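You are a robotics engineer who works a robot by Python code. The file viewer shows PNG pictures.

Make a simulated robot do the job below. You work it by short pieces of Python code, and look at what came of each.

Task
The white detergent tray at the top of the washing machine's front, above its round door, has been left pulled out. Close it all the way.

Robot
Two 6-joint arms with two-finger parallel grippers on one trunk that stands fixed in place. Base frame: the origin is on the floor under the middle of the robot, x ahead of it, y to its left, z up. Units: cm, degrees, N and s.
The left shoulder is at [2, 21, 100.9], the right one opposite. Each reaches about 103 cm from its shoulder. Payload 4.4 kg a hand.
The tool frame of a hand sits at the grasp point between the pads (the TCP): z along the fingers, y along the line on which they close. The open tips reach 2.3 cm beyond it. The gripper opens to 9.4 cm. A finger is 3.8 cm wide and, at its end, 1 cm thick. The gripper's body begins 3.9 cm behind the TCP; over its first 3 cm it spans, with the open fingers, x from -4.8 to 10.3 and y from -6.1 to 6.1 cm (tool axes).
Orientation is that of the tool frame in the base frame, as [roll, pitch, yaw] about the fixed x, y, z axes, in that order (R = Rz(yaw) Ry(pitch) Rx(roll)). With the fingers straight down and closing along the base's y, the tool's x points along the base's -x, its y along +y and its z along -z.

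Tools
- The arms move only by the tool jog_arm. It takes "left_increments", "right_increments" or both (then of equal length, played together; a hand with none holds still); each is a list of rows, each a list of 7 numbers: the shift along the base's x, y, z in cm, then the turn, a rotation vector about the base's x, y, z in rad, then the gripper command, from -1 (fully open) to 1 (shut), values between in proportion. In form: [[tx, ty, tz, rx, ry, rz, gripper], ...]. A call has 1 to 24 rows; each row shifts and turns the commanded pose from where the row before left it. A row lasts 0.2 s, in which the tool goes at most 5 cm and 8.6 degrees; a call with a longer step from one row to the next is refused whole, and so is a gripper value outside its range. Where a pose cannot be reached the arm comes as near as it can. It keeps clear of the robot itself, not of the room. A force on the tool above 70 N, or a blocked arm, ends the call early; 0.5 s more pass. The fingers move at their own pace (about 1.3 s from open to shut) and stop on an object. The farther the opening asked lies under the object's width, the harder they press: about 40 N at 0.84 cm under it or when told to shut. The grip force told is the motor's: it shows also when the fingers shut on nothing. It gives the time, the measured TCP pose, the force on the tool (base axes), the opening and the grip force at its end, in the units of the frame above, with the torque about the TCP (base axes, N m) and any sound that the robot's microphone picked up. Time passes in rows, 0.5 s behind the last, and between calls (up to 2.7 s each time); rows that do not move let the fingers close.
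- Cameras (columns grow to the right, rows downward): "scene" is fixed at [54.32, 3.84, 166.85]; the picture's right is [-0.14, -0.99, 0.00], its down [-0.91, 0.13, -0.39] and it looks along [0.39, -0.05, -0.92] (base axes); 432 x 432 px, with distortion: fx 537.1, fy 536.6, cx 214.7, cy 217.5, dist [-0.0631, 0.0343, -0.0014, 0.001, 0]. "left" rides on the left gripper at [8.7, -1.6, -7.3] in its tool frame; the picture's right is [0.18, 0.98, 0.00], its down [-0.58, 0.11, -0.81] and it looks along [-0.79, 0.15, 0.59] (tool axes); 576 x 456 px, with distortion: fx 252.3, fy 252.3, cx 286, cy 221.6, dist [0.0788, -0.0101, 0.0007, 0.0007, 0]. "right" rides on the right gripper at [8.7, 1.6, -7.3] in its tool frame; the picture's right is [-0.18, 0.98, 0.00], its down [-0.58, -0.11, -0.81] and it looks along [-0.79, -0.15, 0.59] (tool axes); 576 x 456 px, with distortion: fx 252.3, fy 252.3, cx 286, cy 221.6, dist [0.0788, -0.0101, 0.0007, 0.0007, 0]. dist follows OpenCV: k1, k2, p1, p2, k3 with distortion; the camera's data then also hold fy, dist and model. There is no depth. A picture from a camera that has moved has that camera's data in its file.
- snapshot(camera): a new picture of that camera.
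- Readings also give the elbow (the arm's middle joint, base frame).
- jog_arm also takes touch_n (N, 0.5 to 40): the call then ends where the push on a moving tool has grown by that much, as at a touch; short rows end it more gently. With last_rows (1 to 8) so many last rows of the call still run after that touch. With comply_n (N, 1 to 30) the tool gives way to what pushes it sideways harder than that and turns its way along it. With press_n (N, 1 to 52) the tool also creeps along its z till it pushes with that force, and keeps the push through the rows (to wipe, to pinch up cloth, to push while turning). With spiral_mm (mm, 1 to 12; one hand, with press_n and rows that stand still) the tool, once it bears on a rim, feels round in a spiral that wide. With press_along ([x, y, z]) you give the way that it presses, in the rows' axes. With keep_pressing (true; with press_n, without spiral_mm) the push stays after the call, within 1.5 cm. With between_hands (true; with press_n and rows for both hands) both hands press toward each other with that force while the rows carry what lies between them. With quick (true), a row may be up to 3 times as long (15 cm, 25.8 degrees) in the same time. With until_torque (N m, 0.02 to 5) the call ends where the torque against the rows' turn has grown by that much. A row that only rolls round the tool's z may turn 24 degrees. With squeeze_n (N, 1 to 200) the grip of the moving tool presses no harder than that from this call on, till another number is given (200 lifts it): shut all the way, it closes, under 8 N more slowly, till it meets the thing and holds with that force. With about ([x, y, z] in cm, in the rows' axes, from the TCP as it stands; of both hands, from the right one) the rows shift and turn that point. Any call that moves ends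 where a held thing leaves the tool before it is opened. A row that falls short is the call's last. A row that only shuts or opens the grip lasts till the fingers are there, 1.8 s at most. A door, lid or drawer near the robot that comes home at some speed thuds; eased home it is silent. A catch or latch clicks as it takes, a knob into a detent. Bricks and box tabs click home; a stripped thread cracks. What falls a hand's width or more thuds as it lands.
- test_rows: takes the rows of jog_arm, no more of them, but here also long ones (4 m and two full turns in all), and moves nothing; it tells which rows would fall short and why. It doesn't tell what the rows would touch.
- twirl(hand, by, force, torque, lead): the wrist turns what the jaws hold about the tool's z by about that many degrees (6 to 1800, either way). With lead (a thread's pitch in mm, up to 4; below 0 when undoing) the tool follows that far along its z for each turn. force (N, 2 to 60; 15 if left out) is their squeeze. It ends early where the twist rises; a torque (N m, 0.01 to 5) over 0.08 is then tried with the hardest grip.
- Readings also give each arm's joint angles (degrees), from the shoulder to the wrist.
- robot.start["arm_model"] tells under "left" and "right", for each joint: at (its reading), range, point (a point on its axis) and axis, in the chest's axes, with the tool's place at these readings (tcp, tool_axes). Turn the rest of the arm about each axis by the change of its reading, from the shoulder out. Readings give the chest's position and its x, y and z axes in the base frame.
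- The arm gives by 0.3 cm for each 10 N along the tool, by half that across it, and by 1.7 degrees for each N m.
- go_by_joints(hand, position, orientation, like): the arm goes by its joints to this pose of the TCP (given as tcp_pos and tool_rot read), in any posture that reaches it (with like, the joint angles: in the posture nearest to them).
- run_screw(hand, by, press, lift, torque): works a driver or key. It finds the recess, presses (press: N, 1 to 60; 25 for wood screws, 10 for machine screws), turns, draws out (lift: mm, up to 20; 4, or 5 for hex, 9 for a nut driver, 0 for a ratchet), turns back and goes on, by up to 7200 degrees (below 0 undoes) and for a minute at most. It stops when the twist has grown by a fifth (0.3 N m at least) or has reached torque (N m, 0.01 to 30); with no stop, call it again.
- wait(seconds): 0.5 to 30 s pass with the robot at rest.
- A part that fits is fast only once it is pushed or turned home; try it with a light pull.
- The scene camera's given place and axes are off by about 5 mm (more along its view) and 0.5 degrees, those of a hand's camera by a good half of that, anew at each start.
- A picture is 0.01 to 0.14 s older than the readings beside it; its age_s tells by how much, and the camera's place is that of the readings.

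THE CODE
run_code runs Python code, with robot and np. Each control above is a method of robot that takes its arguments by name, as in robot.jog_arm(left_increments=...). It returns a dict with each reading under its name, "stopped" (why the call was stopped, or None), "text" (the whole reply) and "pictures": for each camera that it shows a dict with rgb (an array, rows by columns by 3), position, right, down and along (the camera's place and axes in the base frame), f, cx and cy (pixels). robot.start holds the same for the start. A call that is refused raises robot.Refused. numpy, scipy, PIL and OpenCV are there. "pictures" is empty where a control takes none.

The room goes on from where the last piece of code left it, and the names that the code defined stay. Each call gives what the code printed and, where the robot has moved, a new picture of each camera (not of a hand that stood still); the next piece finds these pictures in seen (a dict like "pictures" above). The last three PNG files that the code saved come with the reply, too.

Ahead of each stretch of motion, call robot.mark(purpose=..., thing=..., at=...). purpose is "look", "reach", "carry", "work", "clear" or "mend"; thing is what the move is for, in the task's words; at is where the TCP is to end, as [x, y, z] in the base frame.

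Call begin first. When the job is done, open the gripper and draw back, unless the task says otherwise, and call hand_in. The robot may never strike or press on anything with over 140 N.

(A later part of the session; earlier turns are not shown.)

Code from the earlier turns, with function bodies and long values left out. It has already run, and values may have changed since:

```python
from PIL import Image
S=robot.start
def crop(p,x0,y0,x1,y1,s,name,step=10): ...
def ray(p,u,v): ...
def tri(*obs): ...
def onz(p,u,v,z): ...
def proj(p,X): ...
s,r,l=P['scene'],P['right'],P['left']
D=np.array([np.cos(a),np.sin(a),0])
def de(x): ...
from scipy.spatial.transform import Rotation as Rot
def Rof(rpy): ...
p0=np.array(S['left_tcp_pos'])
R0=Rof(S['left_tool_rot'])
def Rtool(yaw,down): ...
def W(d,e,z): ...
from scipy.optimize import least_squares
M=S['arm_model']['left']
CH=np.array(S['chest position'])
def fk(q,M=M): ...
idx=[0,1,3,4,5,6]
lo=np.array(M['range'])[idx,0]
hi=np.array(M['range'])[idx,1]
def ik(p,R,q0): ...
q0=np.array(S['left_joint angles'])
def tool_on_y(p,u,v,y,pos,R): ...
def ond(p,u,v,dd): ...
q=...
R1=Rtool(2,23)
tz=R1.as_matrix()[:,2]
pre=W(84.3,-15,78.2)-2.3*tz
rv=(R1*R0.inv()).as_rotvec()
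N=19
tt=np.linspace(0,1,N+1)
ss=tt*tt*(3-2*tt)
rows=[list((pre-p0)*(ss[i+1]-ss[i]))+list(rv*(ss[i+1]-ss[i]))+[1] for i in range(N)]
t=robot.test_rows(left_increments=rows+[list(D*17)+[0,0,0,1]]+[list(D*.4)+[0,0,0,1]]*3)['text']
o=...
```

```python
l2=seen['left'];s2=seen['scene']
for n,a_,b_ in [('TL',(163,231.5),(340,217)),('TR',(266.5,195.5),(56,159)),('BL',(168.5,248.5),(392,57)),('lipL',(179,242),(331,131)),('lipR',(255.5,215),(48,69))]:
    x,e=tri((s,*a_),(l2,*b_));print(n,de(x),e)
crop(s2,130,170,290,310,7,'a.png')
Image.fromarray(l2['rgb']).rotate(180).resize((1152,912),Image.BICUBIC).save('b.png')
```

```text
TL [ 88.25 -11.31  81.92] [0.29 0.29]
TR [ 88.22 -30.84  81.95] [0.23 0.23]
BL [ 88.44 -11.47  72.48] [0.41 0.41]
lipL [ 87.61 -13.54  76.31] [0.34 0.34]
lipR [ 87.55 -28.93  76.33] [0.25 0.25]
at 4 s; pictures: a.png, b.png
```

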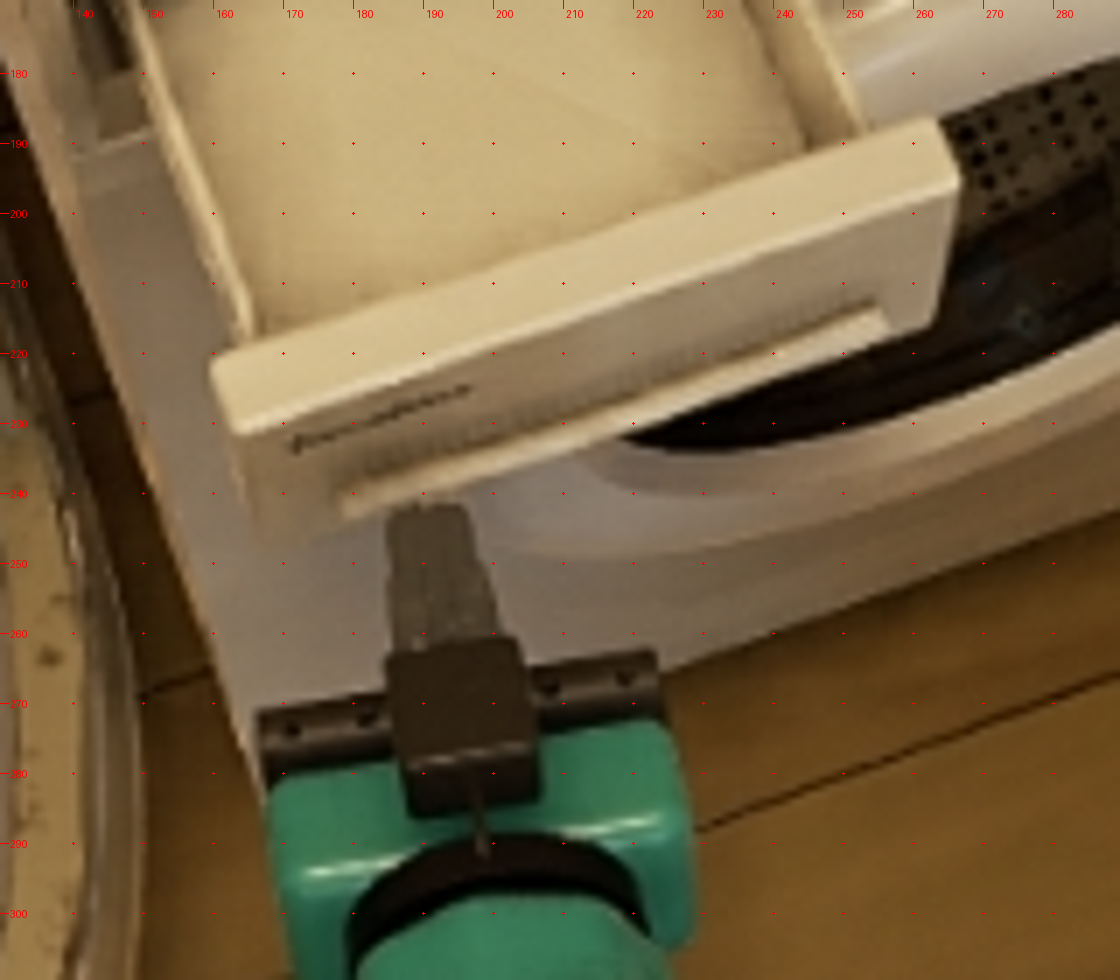

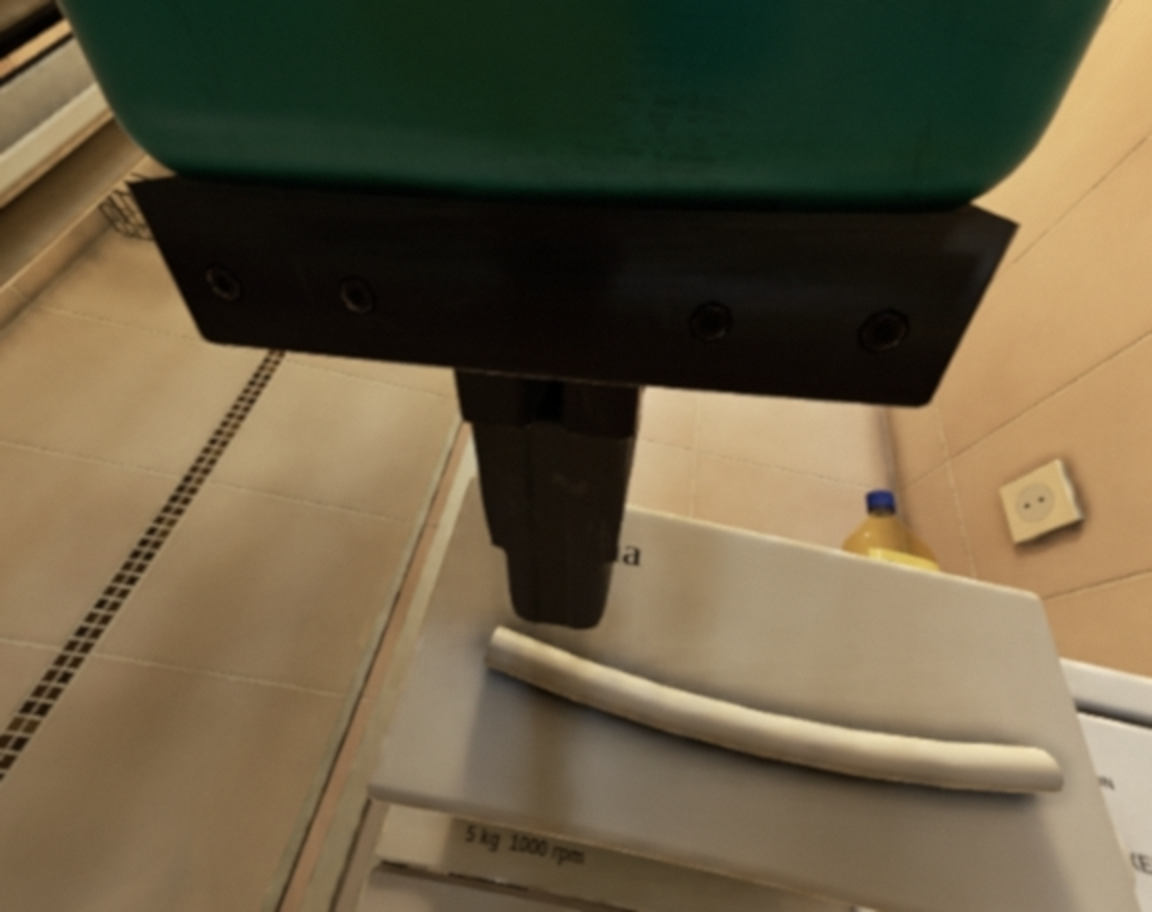

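```python
steps=[1.25]*12+[0.22]*12
rows=[list(D*k)+[0,0,0,1] for k in steps]
pc=np.array(o['left_tcp_pos'])
print(robot.test_rows(left_increments=rows)['text'])
robot.mark(purpose='work',thing='detergent tray',at=list(pc+D*16.9))
o=robot.jog_arm(left_increments=rows,touch_n=15);print(o['text'])
print(de(o['left_tcp_pos'])-de(pc))
```

```text
every row is in reach
time_s: 11.9
left_tcp_pos: [98.45, 7.06, 78.97]
left_tool_rot: [-179.9, 67.1, -178.0]
left_ft_force: [-1.1, -0.8, 0.3]
left_torque: [-0.03, -0.04, 0.03]
left_finger_gap: 0.0
left_grip_force: 27.8
left_joint angles: [-1.7, 86.7, 0.0, 42.9, -148.5, 21.3, 133.1]
left_elbow: [48.71, 19.16, 99.91]
right_tcp_pos: [56.65, -18.99, 99.21]
right_tool_rot: [-179.9, 0.0, 180.0]
right_ft_force: [-0.7, 0.2, 0.7]
right_torque: [0.03, 0.01, -0.01]
right_finger_gap: 9.4
right_grip_force: 0.1
right_joint angles: [-14.3, 28.8, 0.0, 112.9, -27.1, 46.8, 34.5]
right_elbow: [27.32, -28.28, 139.8]
left joints allow a turn about the tool's z of: [300.0, -40.0]
chest position: [0.03, -0.0, 100.82]
chest axes: [[1.0, 0.0, 0.0], [0.0, 1.0, 0.0], [0.0, 0.0, 1.0]]
heard: click
stopped in row 17 (left hand): the force on the tool changed by as much as was asked; the commanded pose now lies on the row's line, as far along as the tool got
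[15.38  0.06 -0.13]
at 12 s; pictures: scene, left
```

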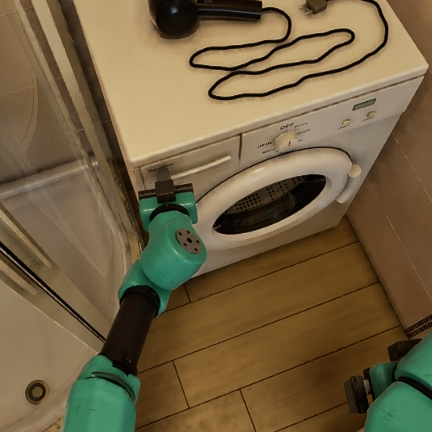

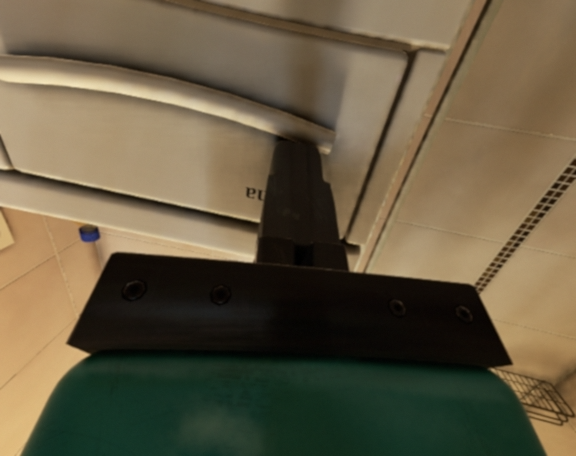

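```python
l3=seen['left'];s3=seen['scene']
crop(s3,120,110,290,220,7,'a.png')
crop(l3,0,0,480,300,3,'b.png',20)
crop(s,120,110,290,220,7,'c.png')
```

```text
at 12 s; pictures: a.png, b.png, c.png
```

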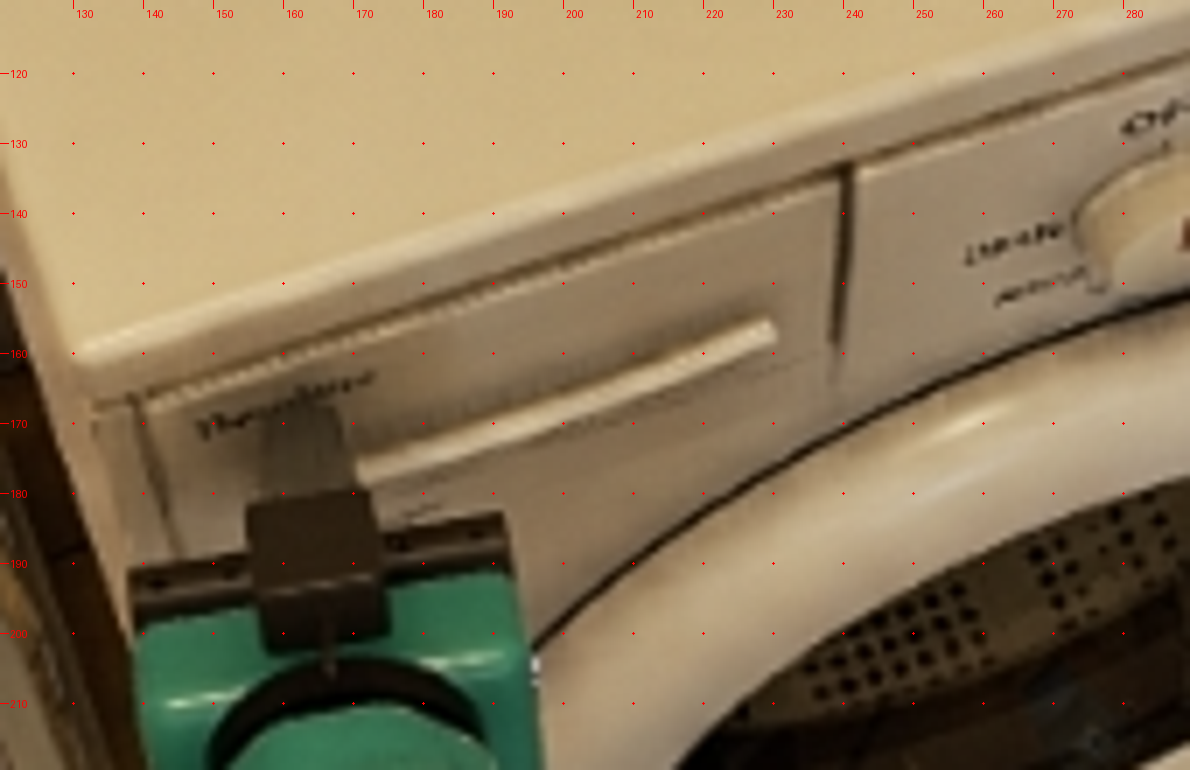

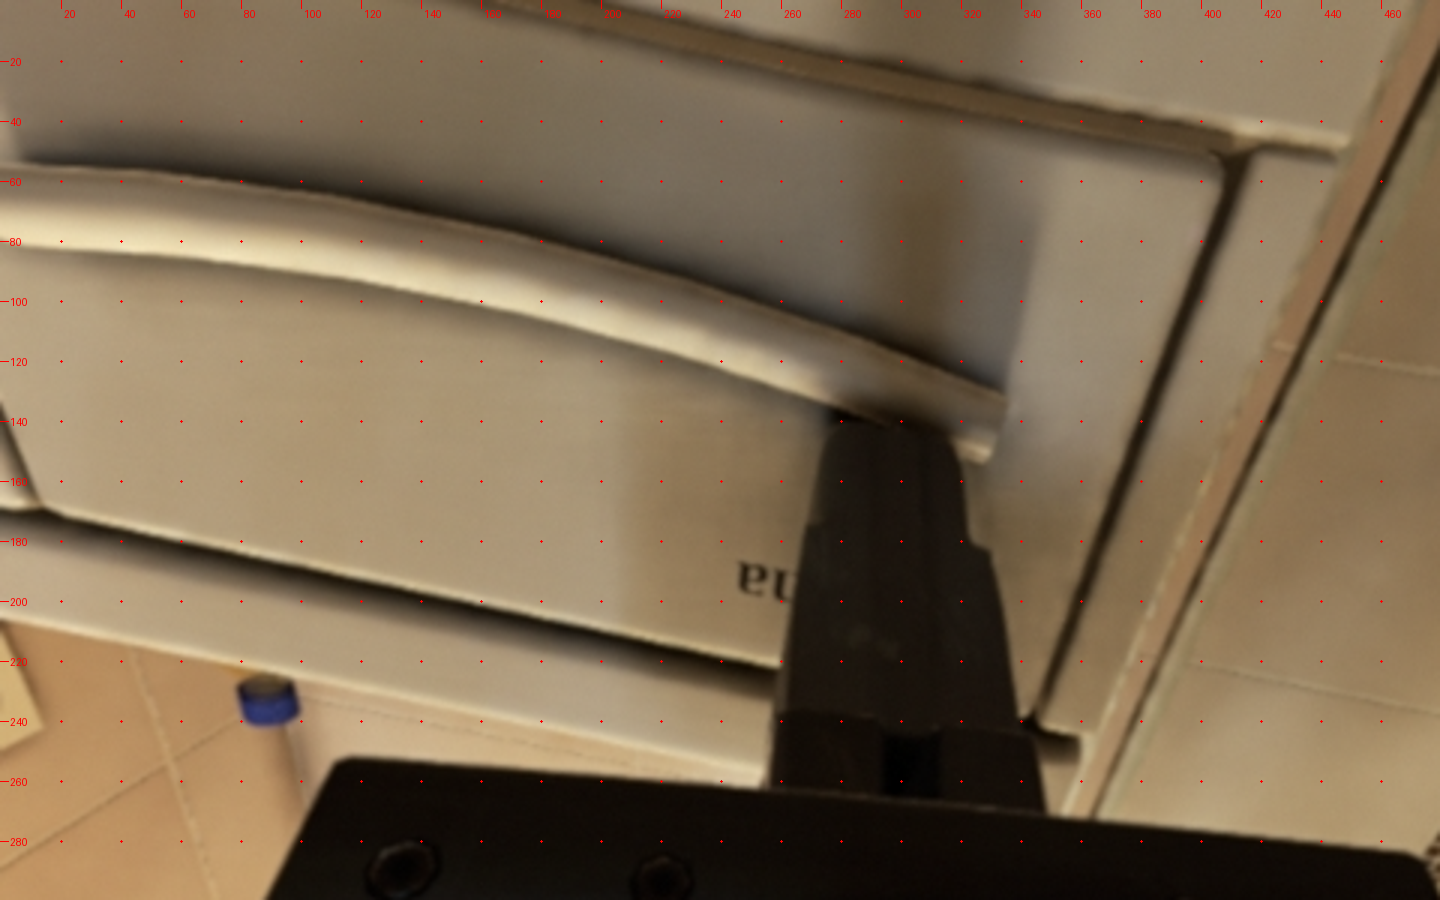

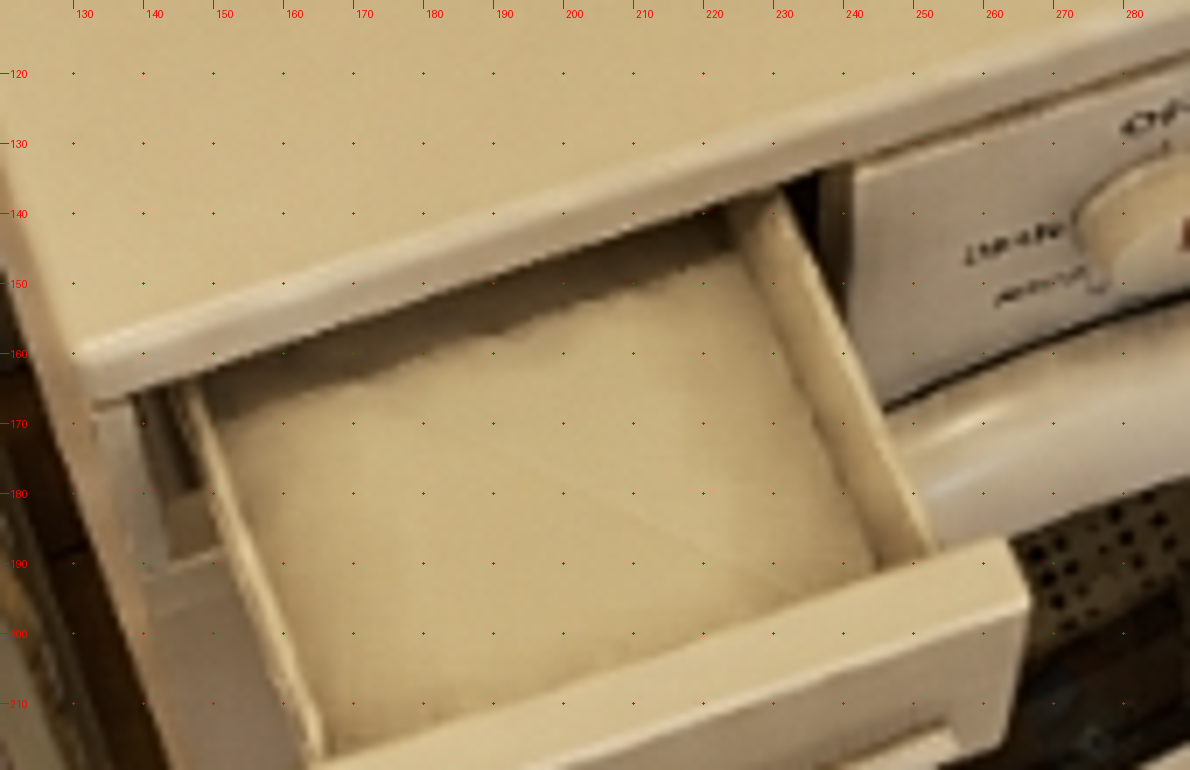

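```python
pc=np.array(o['left_tcp_pos'])
mv=-D*14+np.array([0,0,3.])
N=10
tt=np.linspace(0,1,N+1); ss=tt*tt*(3-2*tt)
rows=[list(mv*(ss[i+1]-ss[i]))+[0,0,0,1 if i<3 else -1] for i in range(N)]
t=robot.test_rows(left_increments=rows)['text'];print(t)
if 'short' not in t:
    robot.mark(purpose='clear',thing='detergent tray',at=list(pc+mv))
    o=robot.jog_arm(left_increments=rows);print(o['text'])
    s4=robot.snapshot(camera='scene')['pictures']['scene']
    crop(s4,120,110,290,220,7,'a.png')
    Image.fromarray(np.hstack([s['rgb'],s4['rgb']])).resize((1728,864),Image.BICUBIC).save('b.png')
```

```text
every row is in reach
time_s: 14.1
left_tcp_pos: [84.86, 3.99, 82.0]
left_tool_rot: [179.9, 67.2, -178.3]
left_ft_force: [-0.1, -0.2, 0.1]
left_torque: [-0.04, -0.04, 0.0]
left_finger_gap: 9.39
left_grip_force: 0.2
left_joint angles: [-4.9, 68.9, 0.0, 84.7, -159.9, 44.1, 149.1]
left_elbow: [47.01, 21.94, 114.42]
right_tcp_pos: [56.66, -18.98, 99.2]
right_tool_rot: [-179.9, 0.0, 180.0]
right_ft_force: [-0.5, -0.9, 0.1]
right_torque: [0.02, 0.03, 0.0]
right_finger_gap: 9.4
right_grip_force: 0.0
right_joint angles: [-14.3, 28.8, 0.0, 112.9, -27.1, 46.8, 34.5]
right_elbow: [27.32, -28.28, 139.8]
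left joints allow a turn about the tool's z of: [320.0, -20.0]
chest position: [0.03, -0.0, 100.82]
chest axes: [[1.0, 0.0, 0.0], [0.0, 1.0, 0.0], [0.0, 0.0, 1.0]]
at 14 s; pictures: scene, left, a.png, b.png
```

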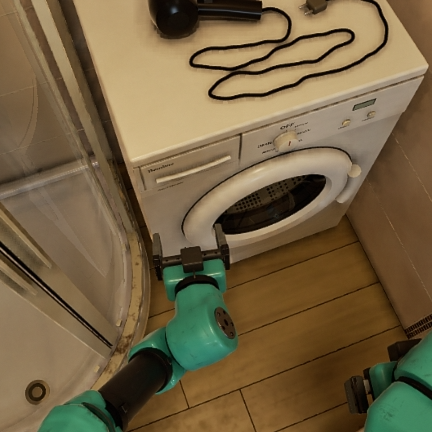

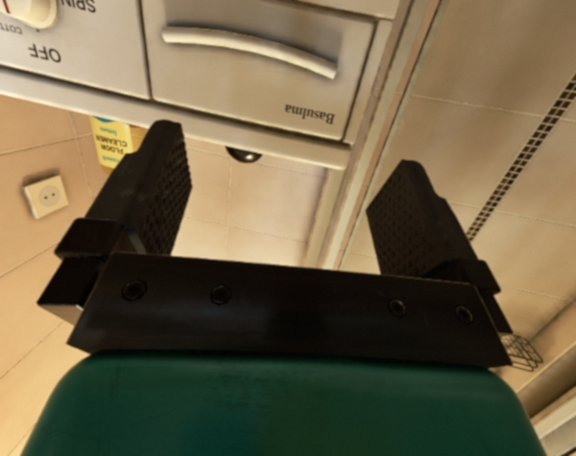

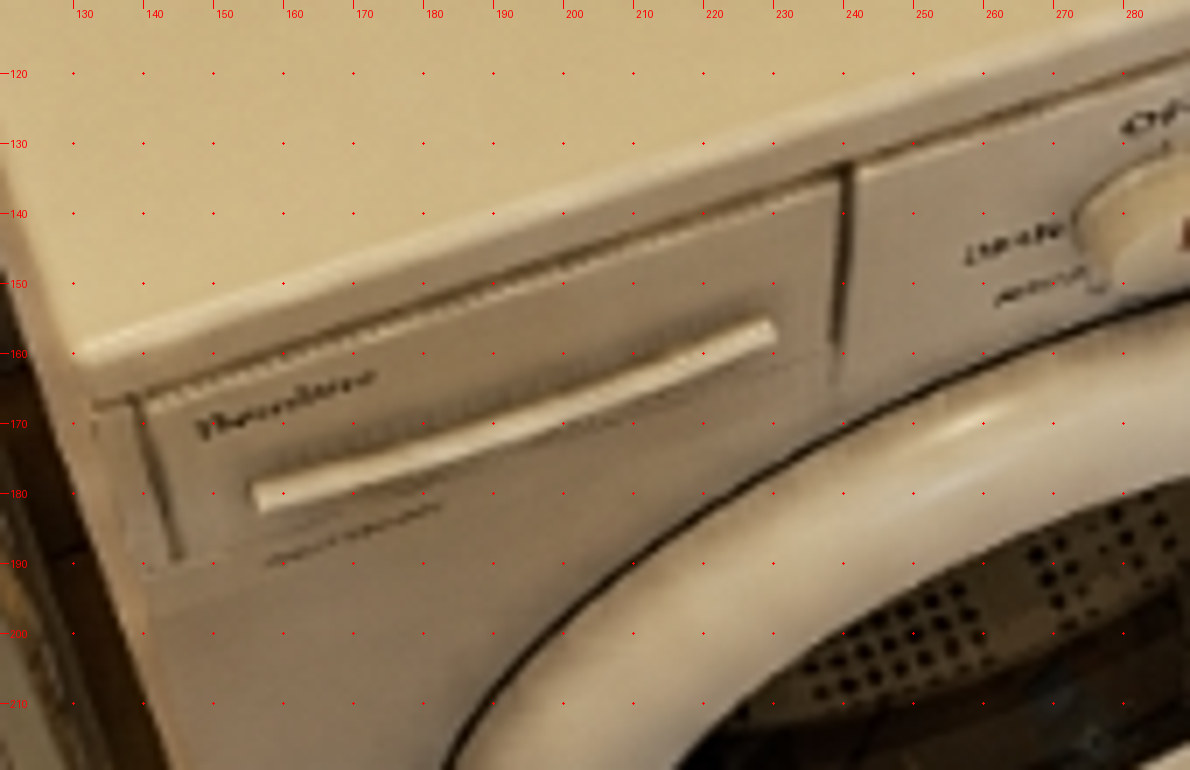

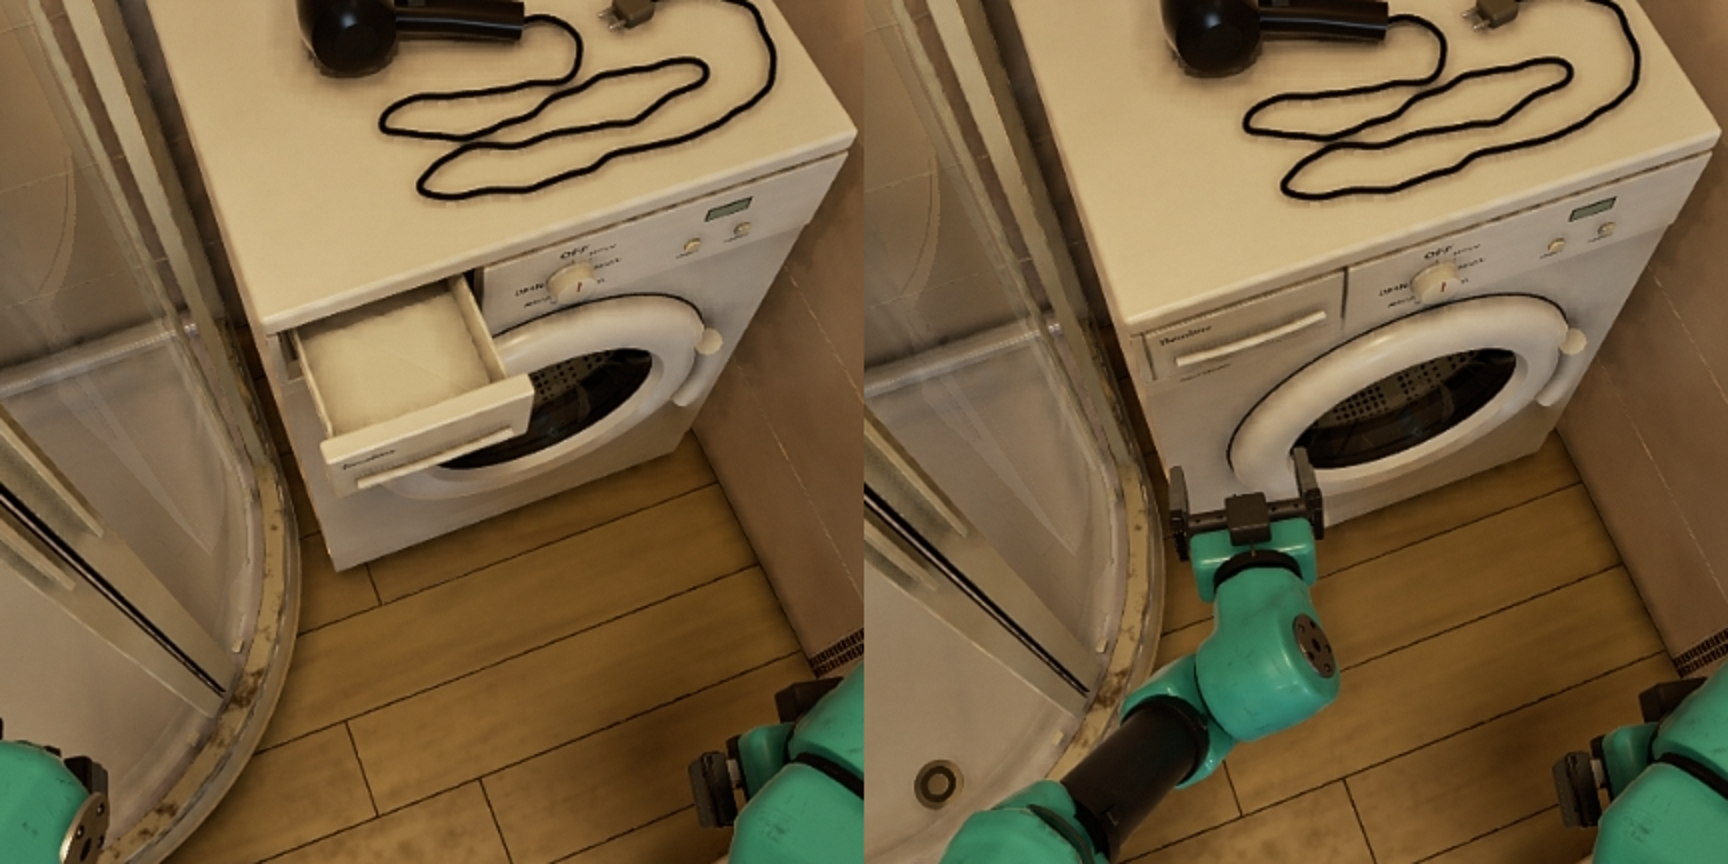

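Request:
hand_in()

```text
Handed in.
```

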